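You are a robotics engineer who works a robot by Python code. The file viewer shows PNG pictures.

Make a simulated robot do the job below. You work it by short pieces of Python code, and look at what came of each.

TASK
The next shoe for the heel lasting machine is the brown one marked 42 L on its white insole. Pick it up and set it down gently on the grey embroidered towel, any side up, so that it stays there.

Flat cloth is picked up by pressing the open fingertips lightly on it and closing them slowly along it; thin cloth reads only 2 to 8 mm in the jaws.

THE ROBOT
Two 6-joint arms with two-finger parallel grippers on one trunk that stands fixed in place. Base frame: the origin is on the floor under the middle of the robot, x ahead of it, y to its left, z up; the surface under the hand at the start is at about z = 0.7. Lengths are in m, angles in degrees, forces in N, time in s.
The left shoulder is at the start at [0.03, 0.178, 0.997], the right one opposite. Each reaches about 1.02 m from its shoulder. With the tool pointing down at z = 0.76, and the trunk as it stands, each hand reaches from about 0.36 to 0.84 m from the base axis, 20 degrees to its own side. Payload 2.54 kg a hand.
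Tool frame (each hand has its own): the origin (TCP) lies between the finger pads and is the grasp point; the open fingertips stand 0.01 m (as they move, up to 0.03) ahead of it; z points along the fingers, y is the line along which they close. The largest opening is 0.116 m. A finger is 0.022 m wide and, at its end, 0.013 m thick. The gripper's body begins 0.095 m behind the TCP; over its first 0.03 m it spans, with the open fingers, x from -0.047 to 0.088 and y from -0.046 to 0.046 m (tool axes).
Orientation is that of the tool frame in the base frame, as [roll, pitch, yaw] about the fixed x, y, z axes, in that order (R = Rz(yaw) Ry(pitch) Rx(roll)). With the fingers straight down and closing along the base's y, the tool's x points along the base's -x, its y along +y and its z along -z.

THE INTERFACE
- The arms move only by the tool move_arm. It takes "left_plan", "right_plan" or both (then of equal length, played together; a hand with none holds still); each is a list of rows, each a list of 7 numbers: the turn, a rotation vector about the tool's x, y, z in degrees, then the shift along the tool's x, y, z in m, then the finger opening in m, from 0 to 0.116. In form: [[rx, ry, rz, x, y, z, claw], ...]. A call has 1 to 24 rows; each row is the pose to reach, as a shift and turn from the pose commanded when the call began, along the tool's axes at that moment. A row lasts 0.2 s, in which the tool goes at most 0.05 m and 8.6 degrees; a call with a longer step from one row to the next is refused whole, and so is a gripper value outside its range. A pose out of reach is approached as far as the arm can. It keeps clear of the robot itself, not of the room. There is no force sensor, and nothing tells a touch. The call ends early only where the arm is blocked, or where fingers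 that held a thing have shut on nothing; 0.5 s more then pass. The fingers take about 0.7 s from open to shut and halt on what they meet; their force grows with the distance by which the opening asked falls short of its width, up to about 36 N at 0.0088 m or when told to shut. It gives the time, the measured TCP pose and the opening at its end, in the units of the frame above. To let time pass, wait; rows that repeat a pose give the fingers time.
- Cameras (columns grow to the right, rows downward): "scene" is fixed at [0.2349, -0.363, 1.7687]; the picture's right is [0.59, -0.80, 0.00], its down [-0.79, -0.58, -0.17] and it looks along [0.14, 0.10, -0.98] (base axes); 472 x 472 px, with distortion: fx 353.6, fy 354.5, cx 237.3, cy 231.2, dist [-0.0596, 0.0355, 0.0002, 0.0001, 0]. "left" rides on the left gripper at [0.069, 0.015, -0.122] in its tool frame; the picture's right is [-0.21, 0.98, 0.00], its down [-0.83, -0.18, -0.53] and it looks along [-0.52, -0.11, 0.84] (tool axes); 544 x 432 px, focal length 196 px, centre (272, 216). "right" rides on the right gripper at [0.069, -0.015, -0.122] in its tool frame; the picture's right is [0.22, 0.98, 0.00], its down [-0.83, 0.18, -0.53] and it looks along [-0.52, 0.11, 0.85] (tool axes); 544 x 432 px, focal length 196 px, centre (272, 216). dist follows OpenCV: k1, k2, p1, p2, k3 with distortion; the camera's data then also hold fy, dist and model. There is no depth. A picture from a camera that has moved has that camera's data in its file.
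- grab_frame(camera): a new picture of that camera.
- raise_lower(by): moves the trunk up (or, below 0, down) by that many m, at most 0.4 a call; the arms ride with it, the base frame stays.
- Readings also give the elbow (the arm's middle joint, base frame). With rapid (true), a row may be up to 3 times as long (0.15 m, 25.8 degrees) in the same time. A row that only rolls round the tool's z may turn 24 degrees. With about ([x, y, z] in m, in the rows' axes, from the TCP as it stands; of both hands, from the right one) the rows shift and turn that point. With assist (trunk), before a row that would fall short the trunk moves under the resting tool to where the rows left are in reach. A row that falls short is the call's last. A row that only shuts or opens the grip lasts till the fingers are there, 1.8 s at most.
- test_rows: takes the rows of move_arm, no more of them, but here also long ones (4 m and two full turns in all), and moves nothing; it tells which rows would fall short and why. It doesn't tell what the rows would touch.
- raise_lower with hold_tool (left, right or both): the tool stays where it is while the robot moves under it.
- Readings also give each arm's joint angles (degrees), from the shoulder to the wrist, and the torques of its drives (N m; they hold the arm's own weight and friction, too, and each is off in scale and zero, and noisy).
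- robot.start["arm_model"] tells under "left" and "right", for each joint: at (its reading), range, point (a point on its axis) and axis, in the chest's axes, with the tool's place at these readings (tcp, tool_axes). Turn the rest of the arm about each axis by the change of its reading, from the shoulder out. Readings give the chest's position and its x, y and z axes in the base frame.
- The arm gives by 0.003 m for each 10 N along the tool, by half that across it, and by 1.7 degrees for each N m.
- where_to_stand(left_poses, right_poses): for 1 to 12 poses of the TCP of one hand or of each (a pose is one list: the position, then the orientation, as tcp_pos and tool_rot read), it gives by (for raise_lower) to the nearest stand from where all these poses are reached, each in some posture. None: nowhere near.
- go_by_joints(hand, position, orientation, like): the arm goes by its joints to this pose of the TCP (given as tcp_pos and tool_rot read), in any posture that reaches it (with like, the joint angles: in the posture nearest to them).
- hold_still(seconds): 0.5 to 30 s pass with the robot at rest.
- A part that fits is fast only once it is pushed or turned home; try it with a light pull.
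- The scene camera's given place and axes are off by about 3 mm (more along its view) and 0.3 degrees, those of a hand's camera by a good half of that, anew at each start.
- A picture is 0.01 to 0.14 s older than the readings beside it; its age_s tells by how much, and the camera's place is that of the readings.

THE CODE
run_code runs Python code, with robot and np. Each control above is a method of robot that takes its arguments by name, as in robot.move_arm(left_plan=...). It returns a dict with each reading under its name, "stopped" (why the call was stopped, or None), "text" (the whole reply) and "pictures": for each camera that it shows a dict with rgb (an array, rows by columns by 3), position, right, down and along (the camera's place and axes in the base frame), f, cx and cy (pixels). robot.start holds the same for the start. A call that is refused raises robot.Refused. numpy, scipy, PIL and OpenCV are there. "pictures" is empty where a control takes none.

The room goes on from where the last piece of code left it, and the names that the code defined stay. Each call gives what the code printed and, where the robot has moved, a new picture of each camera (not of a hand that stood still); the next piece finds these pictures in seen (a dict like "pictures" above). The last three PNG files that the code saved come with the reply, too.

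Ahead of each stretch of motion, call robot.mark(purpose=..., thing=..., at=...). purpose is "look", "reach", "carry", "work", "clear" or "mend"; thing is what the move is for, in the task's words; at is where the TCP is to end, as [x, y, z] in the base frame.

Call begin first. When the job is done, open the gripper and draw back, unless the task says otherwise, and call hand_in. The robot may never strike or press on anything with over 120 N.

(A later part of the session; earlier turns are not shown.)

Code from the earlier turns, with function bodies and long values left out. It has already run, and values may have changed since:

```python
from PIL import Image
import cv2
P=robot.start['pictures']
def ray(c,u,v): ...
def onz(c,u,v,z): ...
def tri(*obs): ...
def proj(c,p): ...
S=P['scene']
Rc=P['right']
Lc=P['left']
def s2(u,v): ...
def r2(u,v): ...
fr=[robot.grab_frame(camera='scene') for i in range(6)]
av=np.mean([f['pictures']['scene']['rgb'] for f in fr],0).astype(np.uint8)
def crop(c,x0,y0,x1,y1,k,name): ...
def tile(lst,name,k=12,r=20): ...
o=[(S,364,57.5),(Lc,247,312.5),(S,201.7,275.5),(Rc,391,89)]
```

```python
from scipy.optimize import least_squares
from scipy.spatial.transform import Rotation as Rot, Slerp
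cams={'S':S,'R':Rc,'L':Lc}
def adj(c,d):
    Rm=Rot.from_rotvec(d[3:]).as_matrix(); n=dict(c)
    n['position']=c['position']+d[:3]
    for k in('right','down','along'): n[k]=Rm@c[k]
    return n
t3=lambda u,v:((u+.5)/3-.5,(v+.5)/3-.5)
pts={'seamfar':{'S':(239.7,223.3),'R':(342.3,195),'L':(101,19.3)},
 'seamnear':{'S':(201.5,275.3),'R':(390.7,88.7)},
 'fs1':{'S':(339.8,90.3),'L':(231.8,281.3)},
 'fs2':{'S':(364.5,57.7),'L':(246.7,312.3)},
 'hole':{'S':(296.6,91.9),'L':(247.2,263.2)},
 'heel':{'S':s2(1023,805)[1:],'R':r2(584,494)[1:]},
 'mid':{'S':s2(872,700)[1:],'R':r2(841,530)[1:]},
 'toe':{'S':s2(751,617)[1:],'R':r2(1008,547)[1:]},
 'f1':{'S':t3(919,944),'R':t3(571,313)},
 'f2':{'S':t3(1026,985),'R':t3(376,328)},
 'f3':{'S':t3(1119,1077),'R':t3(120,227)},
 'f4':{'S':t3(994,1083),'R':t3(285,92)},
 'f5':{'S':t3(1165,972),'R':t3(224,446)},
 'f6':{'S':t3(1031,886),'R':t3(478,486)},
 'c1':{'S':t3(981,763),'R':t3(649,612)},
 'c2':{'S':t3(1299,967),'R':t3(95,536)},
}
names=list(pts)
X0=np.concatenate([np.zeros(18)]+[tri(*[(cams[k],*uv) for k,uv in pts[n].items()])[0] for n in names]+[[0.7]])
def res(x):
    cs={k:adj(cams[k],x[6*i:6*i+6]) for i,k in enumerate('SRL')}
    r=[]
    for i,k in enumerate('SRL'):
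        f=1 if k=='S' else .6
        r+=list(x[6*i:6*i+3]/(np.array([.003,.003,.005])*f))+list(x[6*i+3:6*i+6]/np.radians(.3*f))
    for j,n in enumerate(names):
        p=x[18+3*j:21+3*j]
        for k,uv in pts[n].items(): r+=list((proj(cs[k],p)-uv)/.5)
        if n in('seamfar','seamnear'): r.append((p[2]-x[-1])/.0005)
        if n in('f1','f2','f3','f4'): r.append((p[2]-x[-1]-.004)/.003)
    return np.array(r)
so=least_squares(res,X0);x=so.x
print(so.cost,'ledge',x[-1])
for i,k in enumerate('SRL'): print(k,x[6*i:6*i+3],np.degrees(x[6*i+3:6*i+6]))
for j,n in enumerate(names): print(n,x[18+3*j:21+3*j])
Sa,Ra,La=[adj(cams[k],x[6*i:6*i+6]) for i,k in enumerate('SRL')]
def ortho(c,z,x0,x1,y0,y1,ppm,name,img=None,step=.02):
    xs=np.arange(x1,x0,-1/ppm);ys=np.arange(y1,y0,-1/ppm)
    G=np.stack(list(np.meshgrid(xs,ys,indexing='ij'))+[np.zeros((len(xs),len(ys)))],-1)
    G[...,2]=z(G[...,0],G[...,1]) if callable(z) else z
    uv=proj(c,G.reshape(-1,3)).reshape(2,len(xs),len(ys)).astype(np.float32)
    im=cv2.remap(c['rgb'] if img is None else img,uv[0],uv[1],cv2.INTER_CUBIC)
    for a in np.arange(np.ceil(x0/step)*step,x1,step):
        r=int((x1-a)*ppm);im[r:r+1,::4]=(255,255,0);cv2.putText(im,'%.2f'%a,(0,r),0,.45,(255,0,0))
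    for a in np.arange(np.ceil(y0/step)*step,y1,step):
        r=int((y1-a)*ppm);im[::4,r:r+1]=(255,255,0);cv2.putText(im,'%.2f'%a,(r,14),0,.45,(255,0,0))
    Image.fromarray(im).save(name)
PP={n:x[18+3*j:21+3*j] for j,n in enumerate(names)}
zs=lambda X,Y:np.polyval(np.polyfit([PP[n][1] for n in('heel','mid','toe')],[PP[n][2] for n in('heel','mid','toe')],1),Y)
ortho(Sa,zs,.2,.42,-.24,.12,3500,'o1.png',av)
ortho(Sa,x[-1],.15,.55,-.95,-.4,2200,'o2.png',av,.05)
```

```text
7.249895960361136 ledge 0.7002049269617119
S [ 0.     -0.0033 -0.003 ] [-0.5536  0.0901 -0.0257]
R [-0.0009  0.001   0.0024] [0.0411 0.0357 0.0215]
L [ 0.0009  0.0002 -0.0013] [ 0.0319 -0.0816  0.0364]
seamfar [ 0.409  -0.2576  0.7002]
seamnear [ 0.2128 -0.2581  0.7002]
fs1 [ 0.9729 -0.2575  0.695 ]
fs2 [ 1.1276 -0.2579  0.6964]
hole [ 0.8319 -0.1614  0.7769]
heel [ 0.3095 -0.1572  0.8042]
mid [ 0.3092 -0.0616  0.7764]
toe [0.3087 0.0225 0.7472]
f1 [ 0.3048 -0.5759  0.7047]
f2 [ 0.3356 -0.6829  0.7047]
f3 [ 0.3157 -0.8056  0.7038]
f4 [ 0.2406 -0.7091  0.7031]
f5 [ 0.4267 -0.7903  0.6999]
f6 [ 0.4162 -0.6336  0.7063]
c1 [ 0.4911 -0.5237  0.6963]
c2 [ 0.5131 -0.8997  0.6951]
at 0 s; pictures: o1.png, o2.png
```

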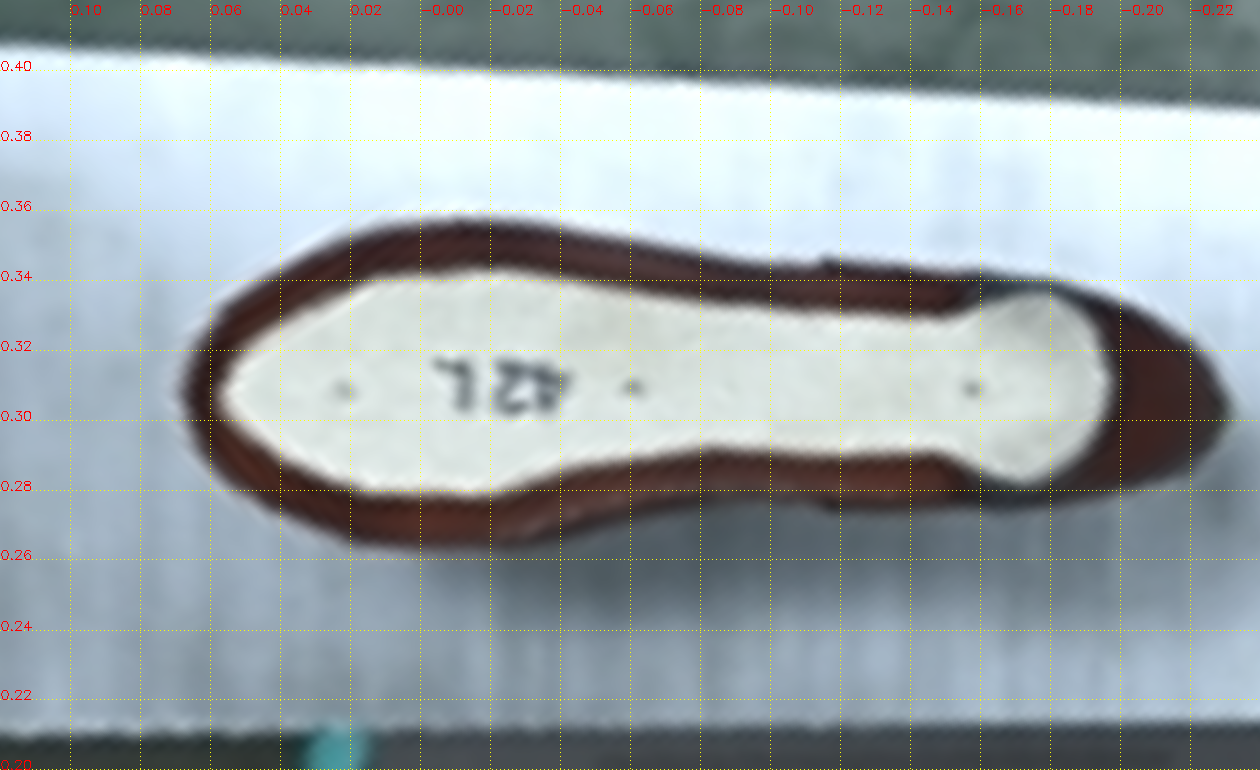

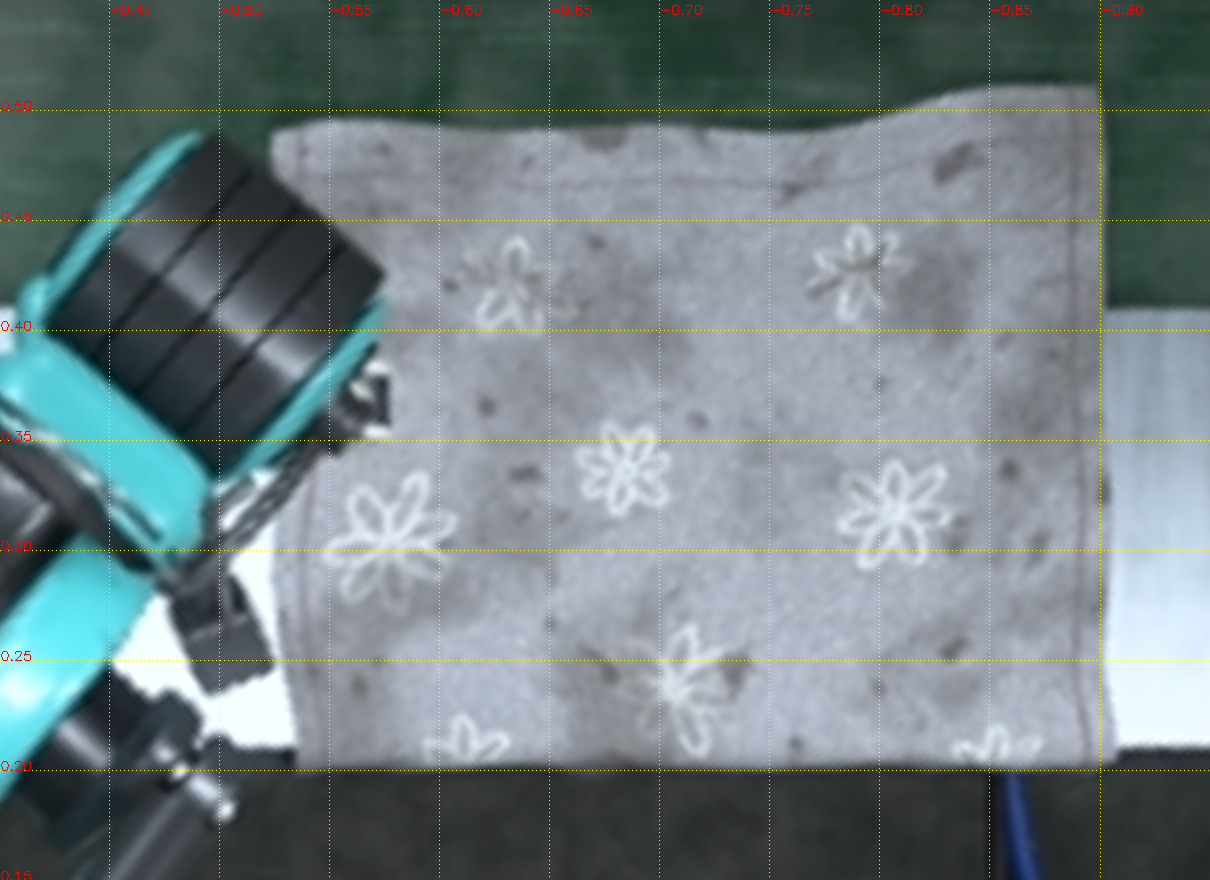

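```python
def Rof(rpy): return Rot.from_euler('xyz',rpy,degrees=True)
cur_p=np.array(robot.start['right_tcp_pos']);cur_R=Rof(robot.start['right_tool_rot'])
def row(p,R,g,p0=None,R0=None):
    p0=cur_p if p0 is None else p0;R0=cur_R if R0 is None else R0
    return [float(a) for a in list((R0.inv()*R).as_rotvec(degrees=True))+list(R0.inv().apply(np.array(p)-p0))+[g]]
def Rg(yaw,tilt): return Rot.from_euler('x',-tilt,degrees=True)*Rof([180,0,yaw])
for yaw in (90,-90):
  for tilt in (0,10,16):
    R=Rg(yaw,tilt);g=np.array([.309,-.092,.76]);z=R.apply([0,0,1])
    rows=[row(g-.1*z,R,.116),row(g,R,.116),row(g+[0,0,.07],R,.116),row([.34,-.74,.83],R,.116),row([.34,-.74,.763],R,.116),row(np.array([.34,-.74,.763])-.15*z,R,.116)]
    print(yaw,tilt,z,robot.test_rows(right_plan=rows)['text'])
```

```text
90 0 [ 0. -0. -1.] right hand would fall short: row 2 (row 2: joint 3 at its end (1 is at the shoulder); short by 0.004 m and 0.0 degrees; another posture of the arm reaches the last pose; with assist the robot looks for a place from which the rows are in reach)
90 10 [ 0.     -0.1736 -0.9848] right hand would fall short: row 2 (row 2: joint 3 at its end (1 is at the shoulder); short by 0.003 m and 0.0 degrees; another posture of the arm reaches the last pose; with assist the robot looks for a place from which the rows are in reach)
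90 16 [ 0.     -0.2756 -0.9613] right hand would fall short: row 2 (row 2: joint 3 at its end (1 is at the shoulder); short by 0.003 m and 0.0 degrees; another posture of the arm reaches the last pose; with assist the robot looks for a place from which the rows are in reach)
-90 0 [-0. -0. -1.] right hand would fall short: row 2 (row 2: joint 3 at its end (1 is at the shoulder); short by 0.004 m and 0.0 degrees; another posture of the arm reaches the last pose; with assist the robot looks for a place from which the rows are in reach)
-90 10 [-0.     -0.1736 -0.9848] right hand would fall short: row 2 (row 2: joint 3 at its end (1 is at the shoulder); short by 0.003 m and 0.0 degrees; another posture of the arm reaches the last pose; with assist the robot looks for a place from which the rows are in reach)
-90 16 [-0.     -0.2756 -0.9613] right hand would fall short: row 2 (row 2: joint 3 at its end (1 is at the shoulder); short by 0.003 m and 0.0 degrees; another posture of the arm reaches the last pose; with assist the robot looks for a place from which the rows are in reach)
at 0 s; pictures: scene
```

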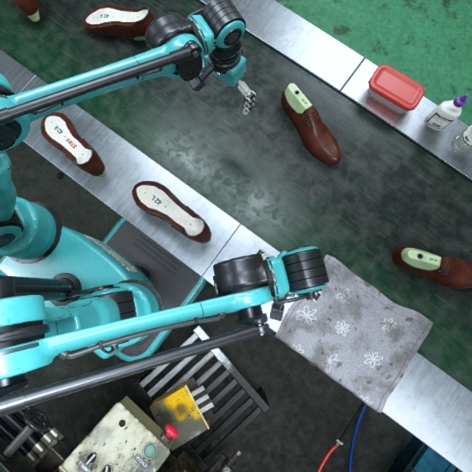

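```python
def ease(t,a=.25):
    v=1/(1-a)
    return v*t*t/(2*a) if t<a else (1-v*(1-t)**2/(2*a) if t>1-a else v*(t-a/2))
def bez(C,s):
    C=[np.array(c,float) for c in C]
    while len(C)>1: C=[(1-s)*a+s*b for a,b in zip(C[:-1],C[1:])]
    return C[0]
def play(poses,test=False):
    global cur_p,cur_R
    rows=[row(*q) for q in poses]
    if test: return robot.test_rows(right_plan=rows)
    r=robot.move_arm(right_plan=rows)
    cur_p,cur_R=np.array(poses[-1][0]),poses[-1][1]
    print(r['text']);return r
RG=Rg(-90,12);zt=RG.apply([0,0,1])
G=np.array([.309,-.088,.766]);pre=G-.085*zt
sl=Slerp([0,1],Rot.concatenate([cur_R,RG]));n=15
poses=[(bez([cur_p,pre-.08*zt,pre],ease(i/n)),sl(ease(i/n)),.116) for i in range(1,n+1)]
print(np.linalg.norm(np.diff([cur_p]+[q[0] for q in poses],axis=0),axis=1))
t=play(poses+[(G,RG,.116)],True)['text'];print(t)
if 'short' not in t:
    robot.mark(purpose='reach',thing='the brown shoe marked 42 L',at=[float(a) for a in pre])
    r1=play(poses)
```

```text
[0.0089 0.0262 0.0414 0.053  0.0514 0.0454 0.0394 0.0336 0.0279 0.0226
 0.0179 0.0136 0.009  0.0055 0.0019]
every row is in reach
Traceback (most recent call last):
  File "code7", line 24, in <module>
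    r1=play(poses)
  File "code7", line 13, in play
    r=robot.move_arm(right_plan=rows)
Refused: row 4 steps farther than a row can; nothing moved
at 0 s; pictures: scene
```

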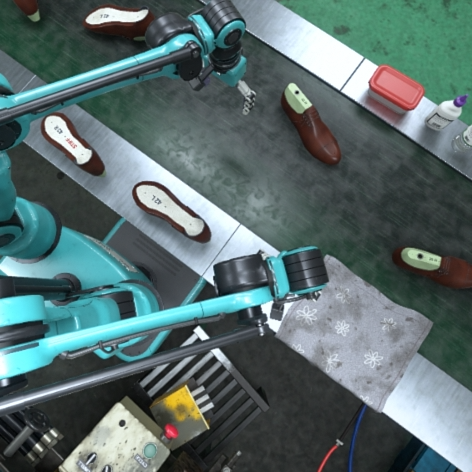

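```python
def path(C,n,a=.25):
    ss=np.linspace(0,1,400);Q=np.array([bez(C,s) for s in ss])
    L=np.r_[0,np.cumsum(np.linalg.norm(np.diff(Q,axis=0),axis=1))]
    return [bez(C,np.interp(ease(i/n,a)*L[-1],L,ss)) for i in range(1,n+1)]
poses=[(p,sl(ease((i+1)/n)),.116) for i,p in enumerate(path([cur_p,pre-.08*zt,pre],n))]
robot.mark(purpose='reach',thing='the brown shoe marked 42 L',at=[float(a) for a in pre])
r1=play(poses)
R1=robot.grab_frame(camera='right')['pictures']['right']
crop(R1,0,0,544,432,3,'r.png')
for k in('heel','mid','toe','seamfar','seamnear'): print(k,proj(R1,PP[k])*3+1)
```

```text
clock: 4.2
left_tcp_pos: [0.6117, -0.0577, 0.956]
left_tool_rot: [179.9, -0.1, -179.9]
left_finger_gap: 0.1159
left_joint angles: [-22.2, 36.2, 0.0, 103.9, -0.1, 90.0, 22.2]
left_joint torques: [0.58, -24.47, 1.42, -13.46, 0.02, 0.23, 0.07]
left_elbow: [0.2219, 0.1024, 1.2775]
right_tcp_pos: [0.3085, -0.0697, 0.851]
right_tool_rot: [-179.9, -12.3, -89.8]
right_finger_gap: 0.1165
right_joint angles: [-30.0, 2.9, 0.0, 142.1, -10.8, 95.8, -60.6]
right_joint torques: [0.04, -8.67, -0.49, -11.69, -0.28, 0.31, 0.02]
right_elbow: [0.048, -0.1684, 1.3511]
right joints allow a turn about the tool's z of: [230.0, -110.0]
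trunk travel left (down, up): [-0.045, 0.495]
chest position: [0.0017, -0.0005, 0.9954]
chest axes: [[1.0, 0.0, -0.0024], [0.0, 1.0, 0.0004], [0.0024, -0.0004, 1.0]]
heel [877.664 266.364]
mid [802.634  587.1204]
toe [764.9599 747.7161]
seamfar [634.5797 -52.0078]
seamnear [1143.2849  106.3293]
at 4 s; pictures: scene, right, r.png
```

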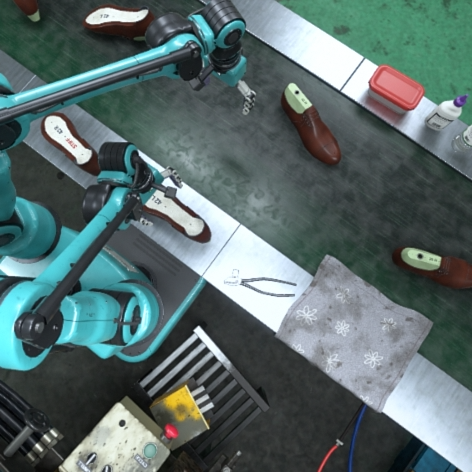

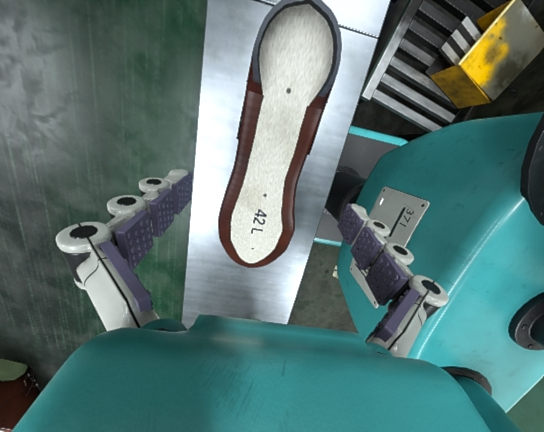

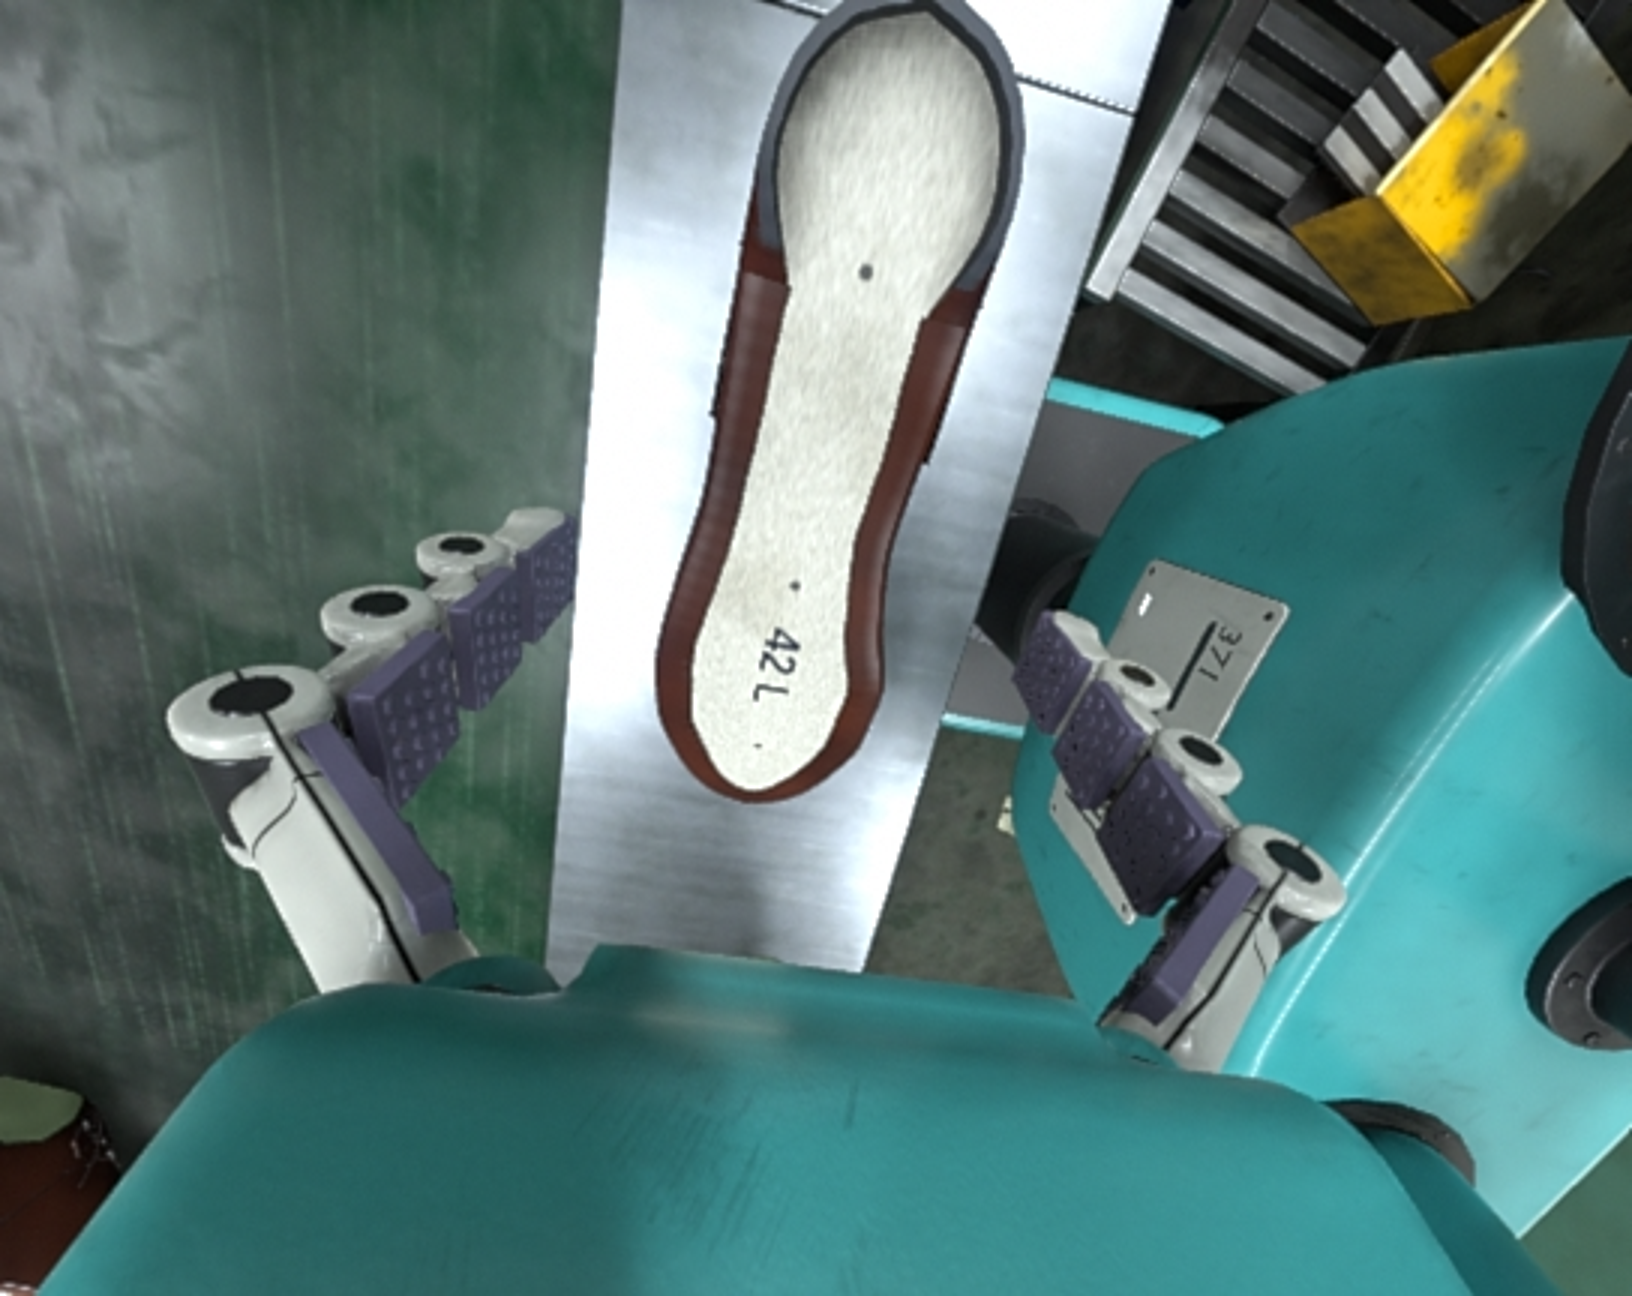

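```python
N={}
for k,uv in {'heel':(866,272),'mid':(795,585),'toe':(757,746),'seamnear':(1132,113)}.items():
    N[k],e=tri((R1,*t3(*uv)),(Rc,*pts[k]['R']));print(k,N[k],e)
def onplane(c,u,v,p0,nn):
    o,d=ray(c,u,v);return o+d*((p0-o)@nn)/(d@nn)
nn=np.cross(N['heel']-N['mid'],[1,0,0]);nn/=np.linalg.norm(nn);print(nn)
for a,b in [((711,412),(930,462)),((706,470),(906,515)),((697,515),(894,560)),((678,570),(887,615)),((657,665),(882,700))]:
    A,B=[onplane(R1,*t3(*q),N['mid']-.015*nn,nn) for q in(a,b)]
    print((A+B)/2,np.linalg.norm(A-B))
print('tips',[onplane(R1,*t3(*q),np.array(r1['right_tcp_pos'])+.01*zt,zt) for q in((576,518),(1047,612))])
crop(Rc,190,10,260,220,6,'t.png')
S1=robot.grab_frame(camera='scene')['pictures']['scene'];crop(S1,260,240,450,430,7,'t2.png')
for z in(.766,.764,.762):
    print(z,play([(np.array([.311,-.088,z]),RG,.116)],True)['text'])
```

```text
heel [ 0.3116 -0.1563  0.7995] [0.0004, 0.0004]
mid [ 0.3114 -0.0606  0.7719] [0.0005, 0.0005]
toe [0.3114 0.0262 0.7407] [0.0007, 0.0007]
seamnear [ 0.2138 -0.258   0.6945] [0.0003, 0.0003]
[-0.      0.2773  0.9608]
[ 0.3128 -0.1128  0.7714] 0.07621031021526868
[ 0.3137 -0.0933  0.7657] 0.07354374586940673
[ 0.3139 -0.076   0.7607] 0.07606625107208666
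[ 0.3142 -0.0522  0.7539] 0.08561854226992117
[ 0.3114 -0.0069  0.7408] 0.10177846572958585
tips [array([ 0.3685, -0.0836,  0.8437]), array([ 0.2525, -0.0842,  0.8439])]
0.766 every row is in reach
0.764 every row is in reach
0.762 every row is in reach
at 4 s; pictures: scene, t.png, t2.png
```

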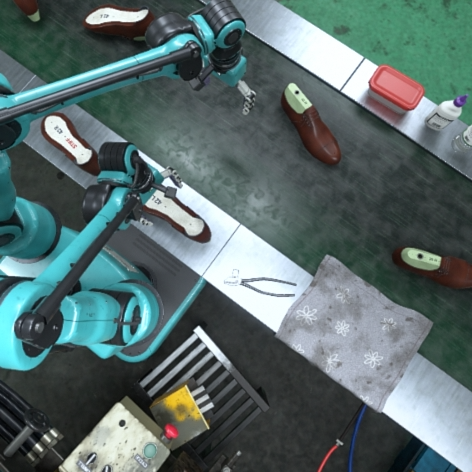

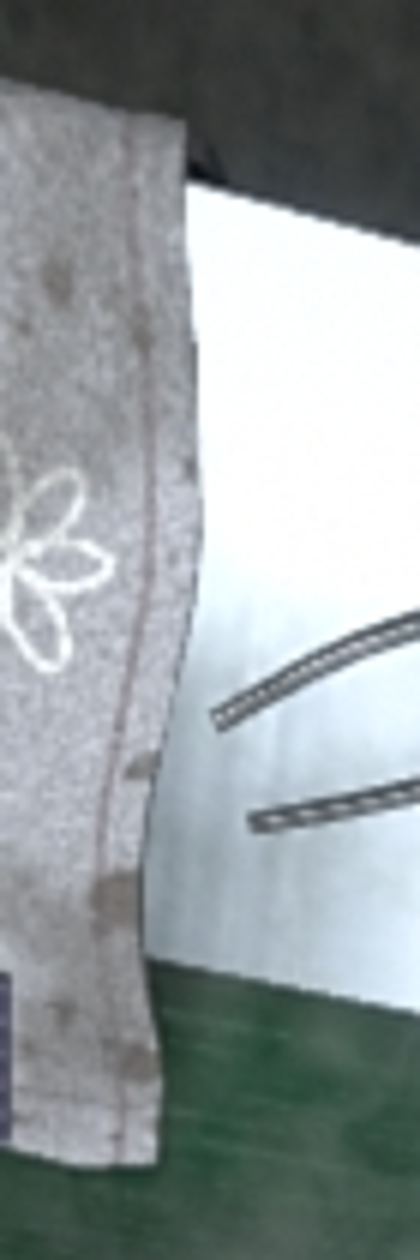

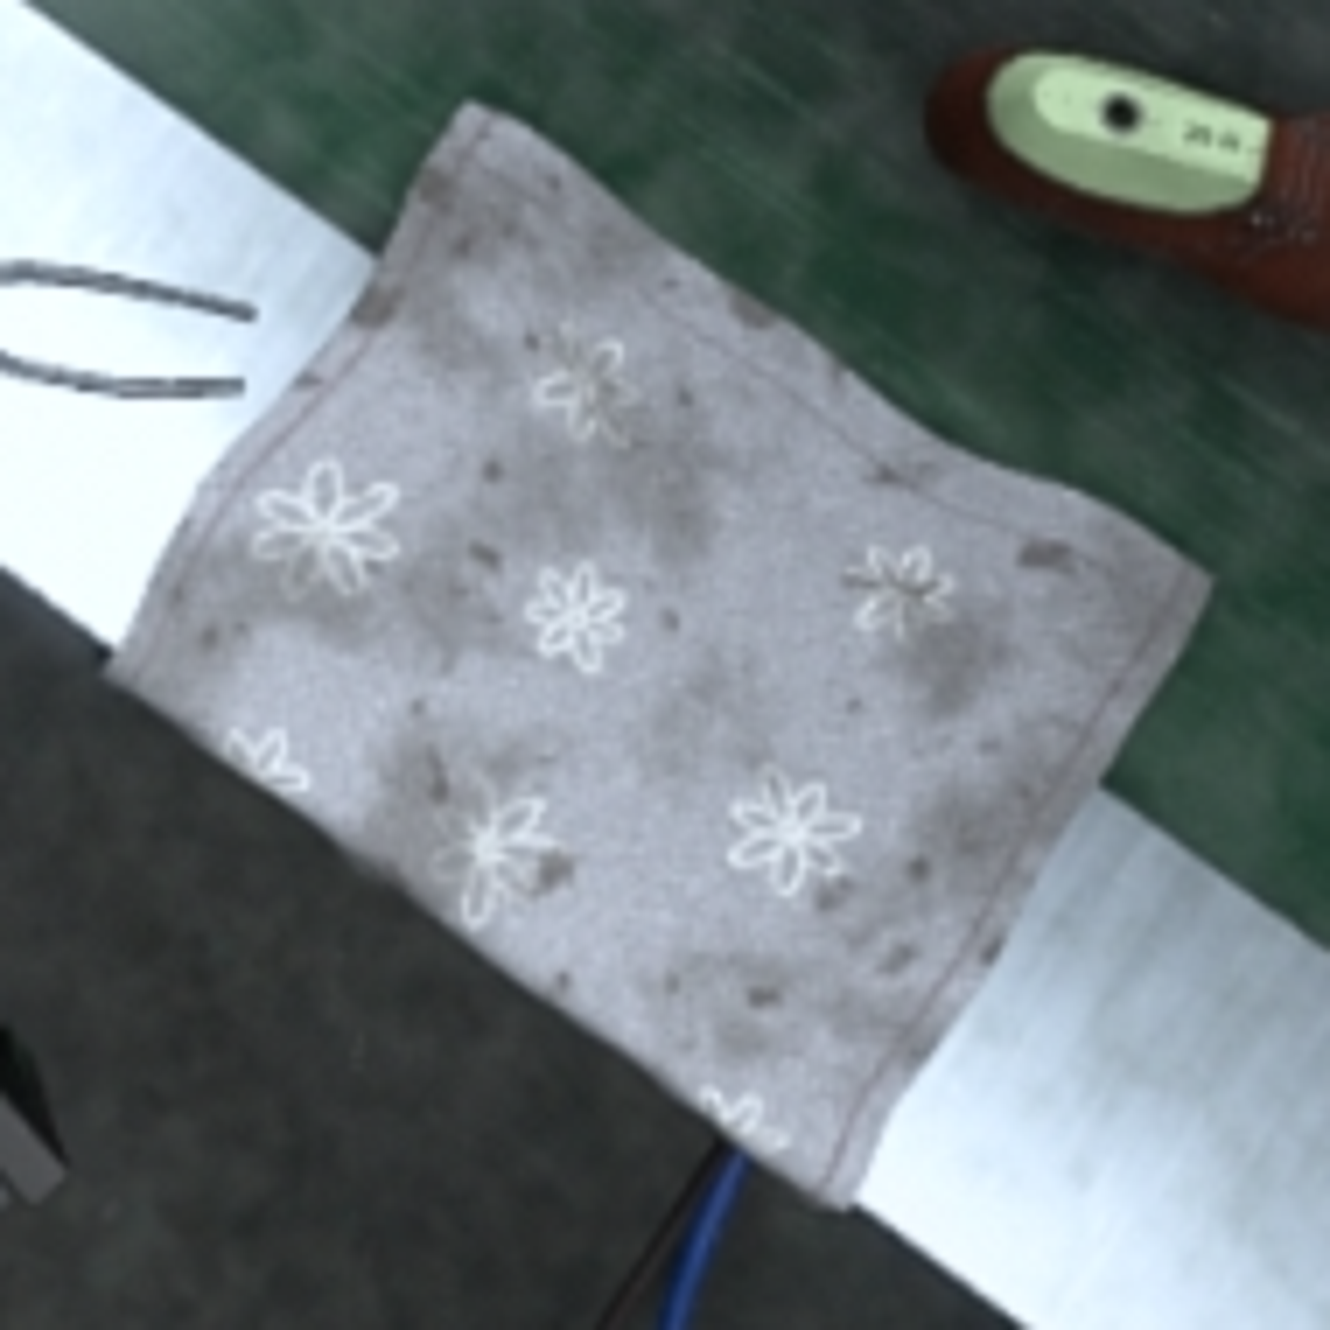

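```python
G=np.array([.3113,-.089,.762])
robot.mark(purpose='reach',thing='the brown shoe marked 42 L',at=[float(a) for a in G])
ps=path([cur_p,G],6,.34)
poses=[(p,RG,g) for p,g in zip(ps,[.116,.116,.116,.116,.110,.100])]+[(G,RG,.08),(G,RG,.05)]
r2_=play(poses)
R2=robot.grab_frame(camera='right')['pictures']['right']
crop(R2,0,0,544,432,3,'r.png')
for k in('heel','mid','toe'): print(k,proj(R2,N[k])*3+1)
```

```text
clock: 6.7
left_tcp_pos: [0.6119, -0.0577, 0.9559]
left_tool_rot: [179.9, -0.1, -179.9]
left_finger_gap: 0.1159
left_joint angles: [-22.2, 36.2, 0.0, 103.9, -0.1, 90.0, 22.2]
left_joint torques: [1.21, -25.41, 0.88, -13.62, 0.06, 0.18, 0.05]
left_elbow: [0.2219, 0.1024, 1.2775]
right_tcp_pos: [0.3103, -0.088, 0.7661]
right_tool_rot: [-179.8, -12.2, -89.8]
right_finger_gap: 0.0734
right_joint angles: [-27.0, 22.3, 0.0, 166.5, -11.0, 95.0, -63.6]
right_joint torques: [0.13, -11.22, -0.47, -5.75, -0.06, 0.59, -0.02]
right_elbow: [0.1512, -0.1172, 1.3245]
right joints allow a turn about the tool's z of: [230.0, -100.0]
trunk travel left (down, up): [-0.045, 0.495]
chest position: [0.0021, -0.0005, 0.9954]
chest axes: [[1.0, 0.0, -0.0028], [0.0, 1.0, 0.0004], [0.0028, -0.0004, 1.0]]
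heel [919.7624 275.8645]
mid [791.0699 750.0056]
toe [741.3442 922.8088]
at 7 s; pictures: scene, right, r.png
```

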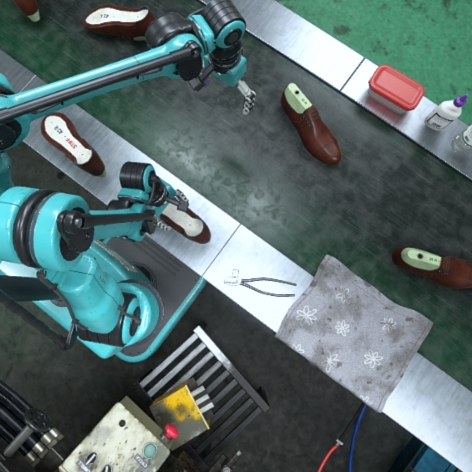

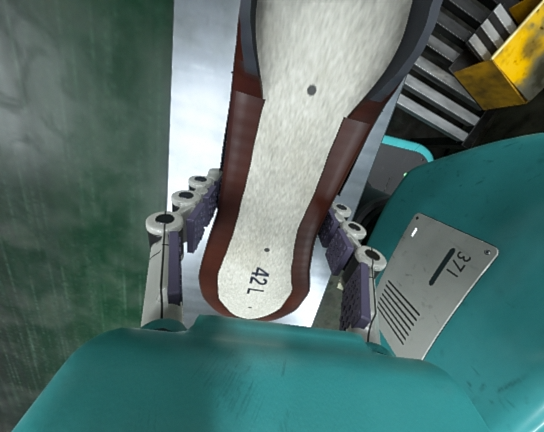

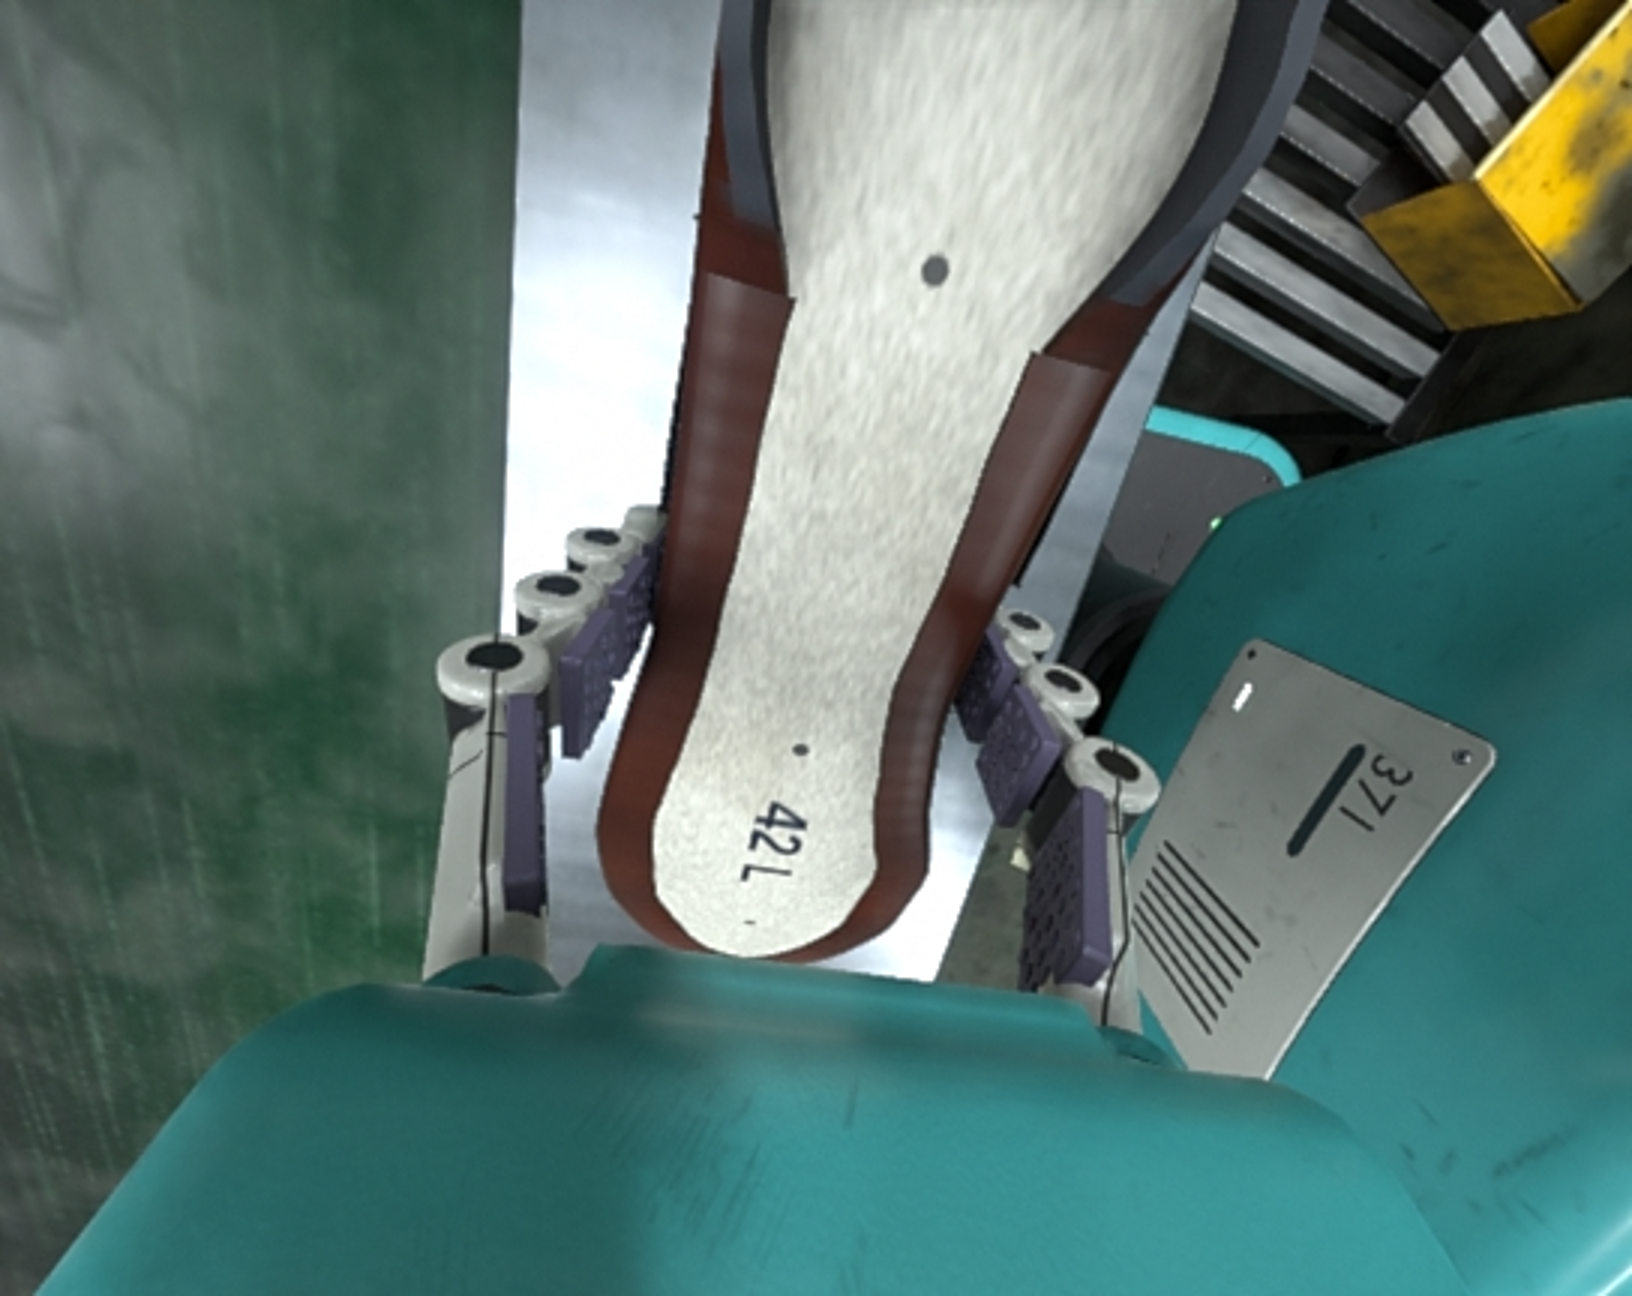

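```python
up=G+[.003,-.012,.06]
robot.mark(purpose='carry',thing='the brown shoe marked 42 L',at=[float(a) for a in up])
r3=play([(p,RG,.05) for p in path([cur_p,G+[0,0,.04],up],5,.4)])
R3=robot.grab_frame(camera='right')['pictures']['right']
crop(R3,0,0,544,432,3,'r.png')
```

```text
clock: 8.3
left_tcp_pos: [0.612, -0.0577, 0.9559]
left_tool_rot: [179.9, -0.1, -179.8]
left_finger_gap: 0.1159
left_joint angles: [-22.2, 36.2, 0.0, 103.9, -0.1, 90.0, 22.2]
left_joint torques: [0.05, -25.5, 0.97, -12.99, -0.02, 0.13, 0.09]
left_elbow: [0.2219, 0.1024, 1.2775]
right_tcp_pos: [0.3144, -0.1005, 0.8247]
right_tool_rot: [-179.9, -12.2, -89.8]
right_finger_gap: 0.0734
right_joint angles: [-24.7, 7.1, 0.0, 149.7, -11.2, 94.7, -65.9]
right_joint torques: [1.05, -9.43, -0.49, -11.27, -0.61, 0.44, -0.07]
right_elbow: [0.0696, -0.1595, 1.349]
right joints allow a turn about the tool's z of: [230.0, -100.0]
trunk travel left (down, up): [-0.045, 0.495]
chest position: [0.0022, -0.0006, 0.9954]
chest axes: [[1.0, 0.0, -0.0029], [0.0, 1.0, 0.0005], [0.0029, -0.0005, 1.0]]
at 8 s; pictures: scene, right, r.png
```

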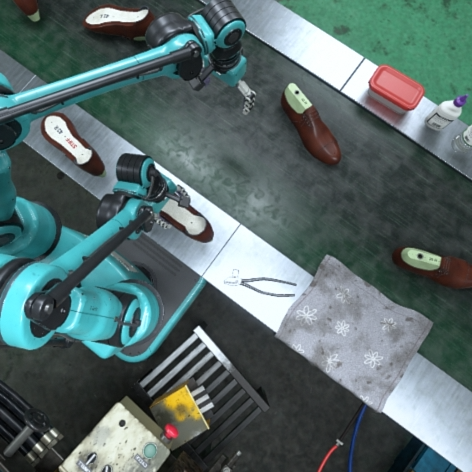

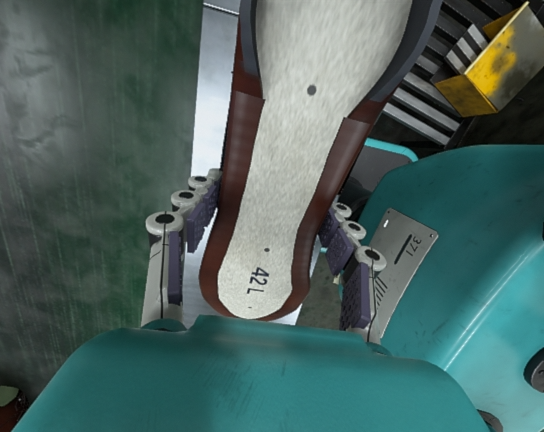

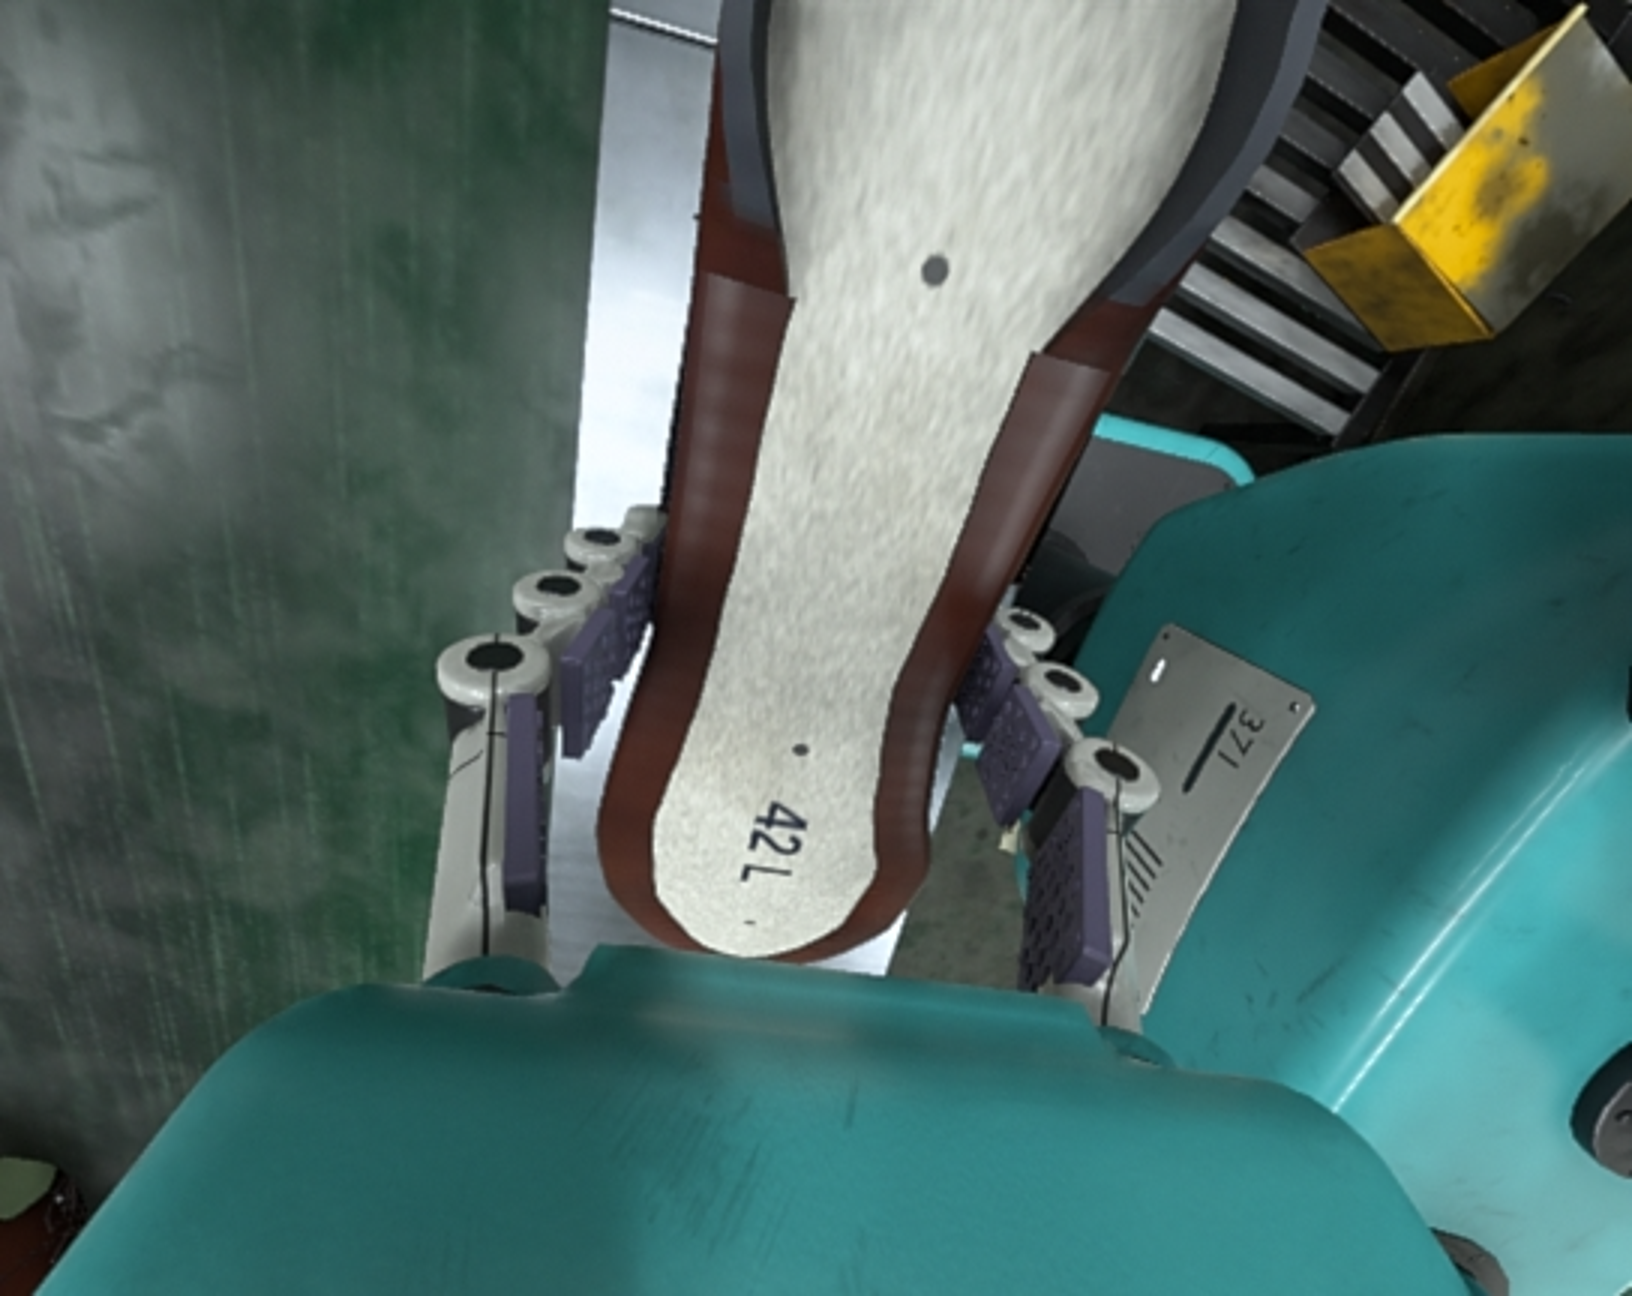

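```python
T=np.array([.33,-.737,.785])
ps=path([cur_p,[.32,-.2,.87],[.33,-.74,.88],T],22,.28)
print(np.array(ps)[:,1:].T, np.linalg.norm(np.diff(ps,axis=0),axis=1).max())
poses=[(p,RG,.05) for p in ps]
t=play(poses,True)['text'];print(t)
if 'short' not in t:
    robot.mark(purpose='carry',thing='the brown shoe marked 42 L, to the grey embroidered towel',at=[float(a) for a in T])
    r4=play(poses)
    R4=robot.grab_frame(camera='right')['pictures']['right']
    crop(R4,0,0,544,432,3,'r.png')
    for k in('f1','f2','f3','f4','f5','f6'): print(k,proj(R4,PP[k])*3+1)
```

```text
[[-0.1041 -0.1136 -0.1298 -0.1529 -0.183  -0.22   -0.2616 -0.3033 -0.345
  -0.3868 -0.4287 -0.4705 -0.5122 -0.554  -0.5955 -0.6367 -0.6731 -0.7019
  -0.7225 -0.7338 -0.7369 -0.737 ]
 [ 0.8234  0.8271  0.832   0.8373  0.8426  0.8475  0.8515  0.8544  0.8564
   0.8574  0.8576  0.8568  0.855   0.852   0.8475  0.8409  0.8325  0.8223
   0.8105  0.798   0.7884  0.785 ]] 0.0418281077698495
every row is in reach
clock: 14.0
left_tcp_pos: [0.6119, -0.0584, 0.956]
left_tool_rot: [179.9, -0.1, -179.9]
left_finger_gap: 0.1159
left_joint angles: [-22.0, 35.9, 0.0, 104.0, 0.0, 89.9, 22.1]
left_joint torques: [0.3, -25.08, 1.78, -13.21, 0.05, 0.18, 0.08]
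left_elbow: [0.2201, 0.1013, 1.281]
right_tcp_pos: [0.3281, -0.7383, 0.7892]
right_tool_rot: [-179.7, -12.0, -89.9]
right_finger_gap: 0.0734
right_joint angles: [59.8, 43.7, 0.0, 132.4, -5.9, 79.3, -149.4]
right_joint torques: [0.65, -23.17, -0.46, -16.64, -0.32, -0.96, -0.03]
right_elbow: [0.1551, -0.3889, 1.2536]
right joints allow a turn about the tool's z of: [320.0, -20.0]
trunk travel left (down, up): [-0.045, 0.495]
chest position: [0.0038, -0.0022, 0.9944]
chest axes: [[1.0, 0.0, -0.0031], [0.0, 1.0, 0.0031], [0.0031, -0.0031, 1.0]]
f1 [786.7584 904.0184]
f2 [763.5039 687.0599]
f3 [888.4499 369.6133]
f4 [1005.7897  669.2358]
f5 [551.6363 340.6492]
f6 [548.0422 761.0378]
at 14 s; pictures: scene, right, r.png
```

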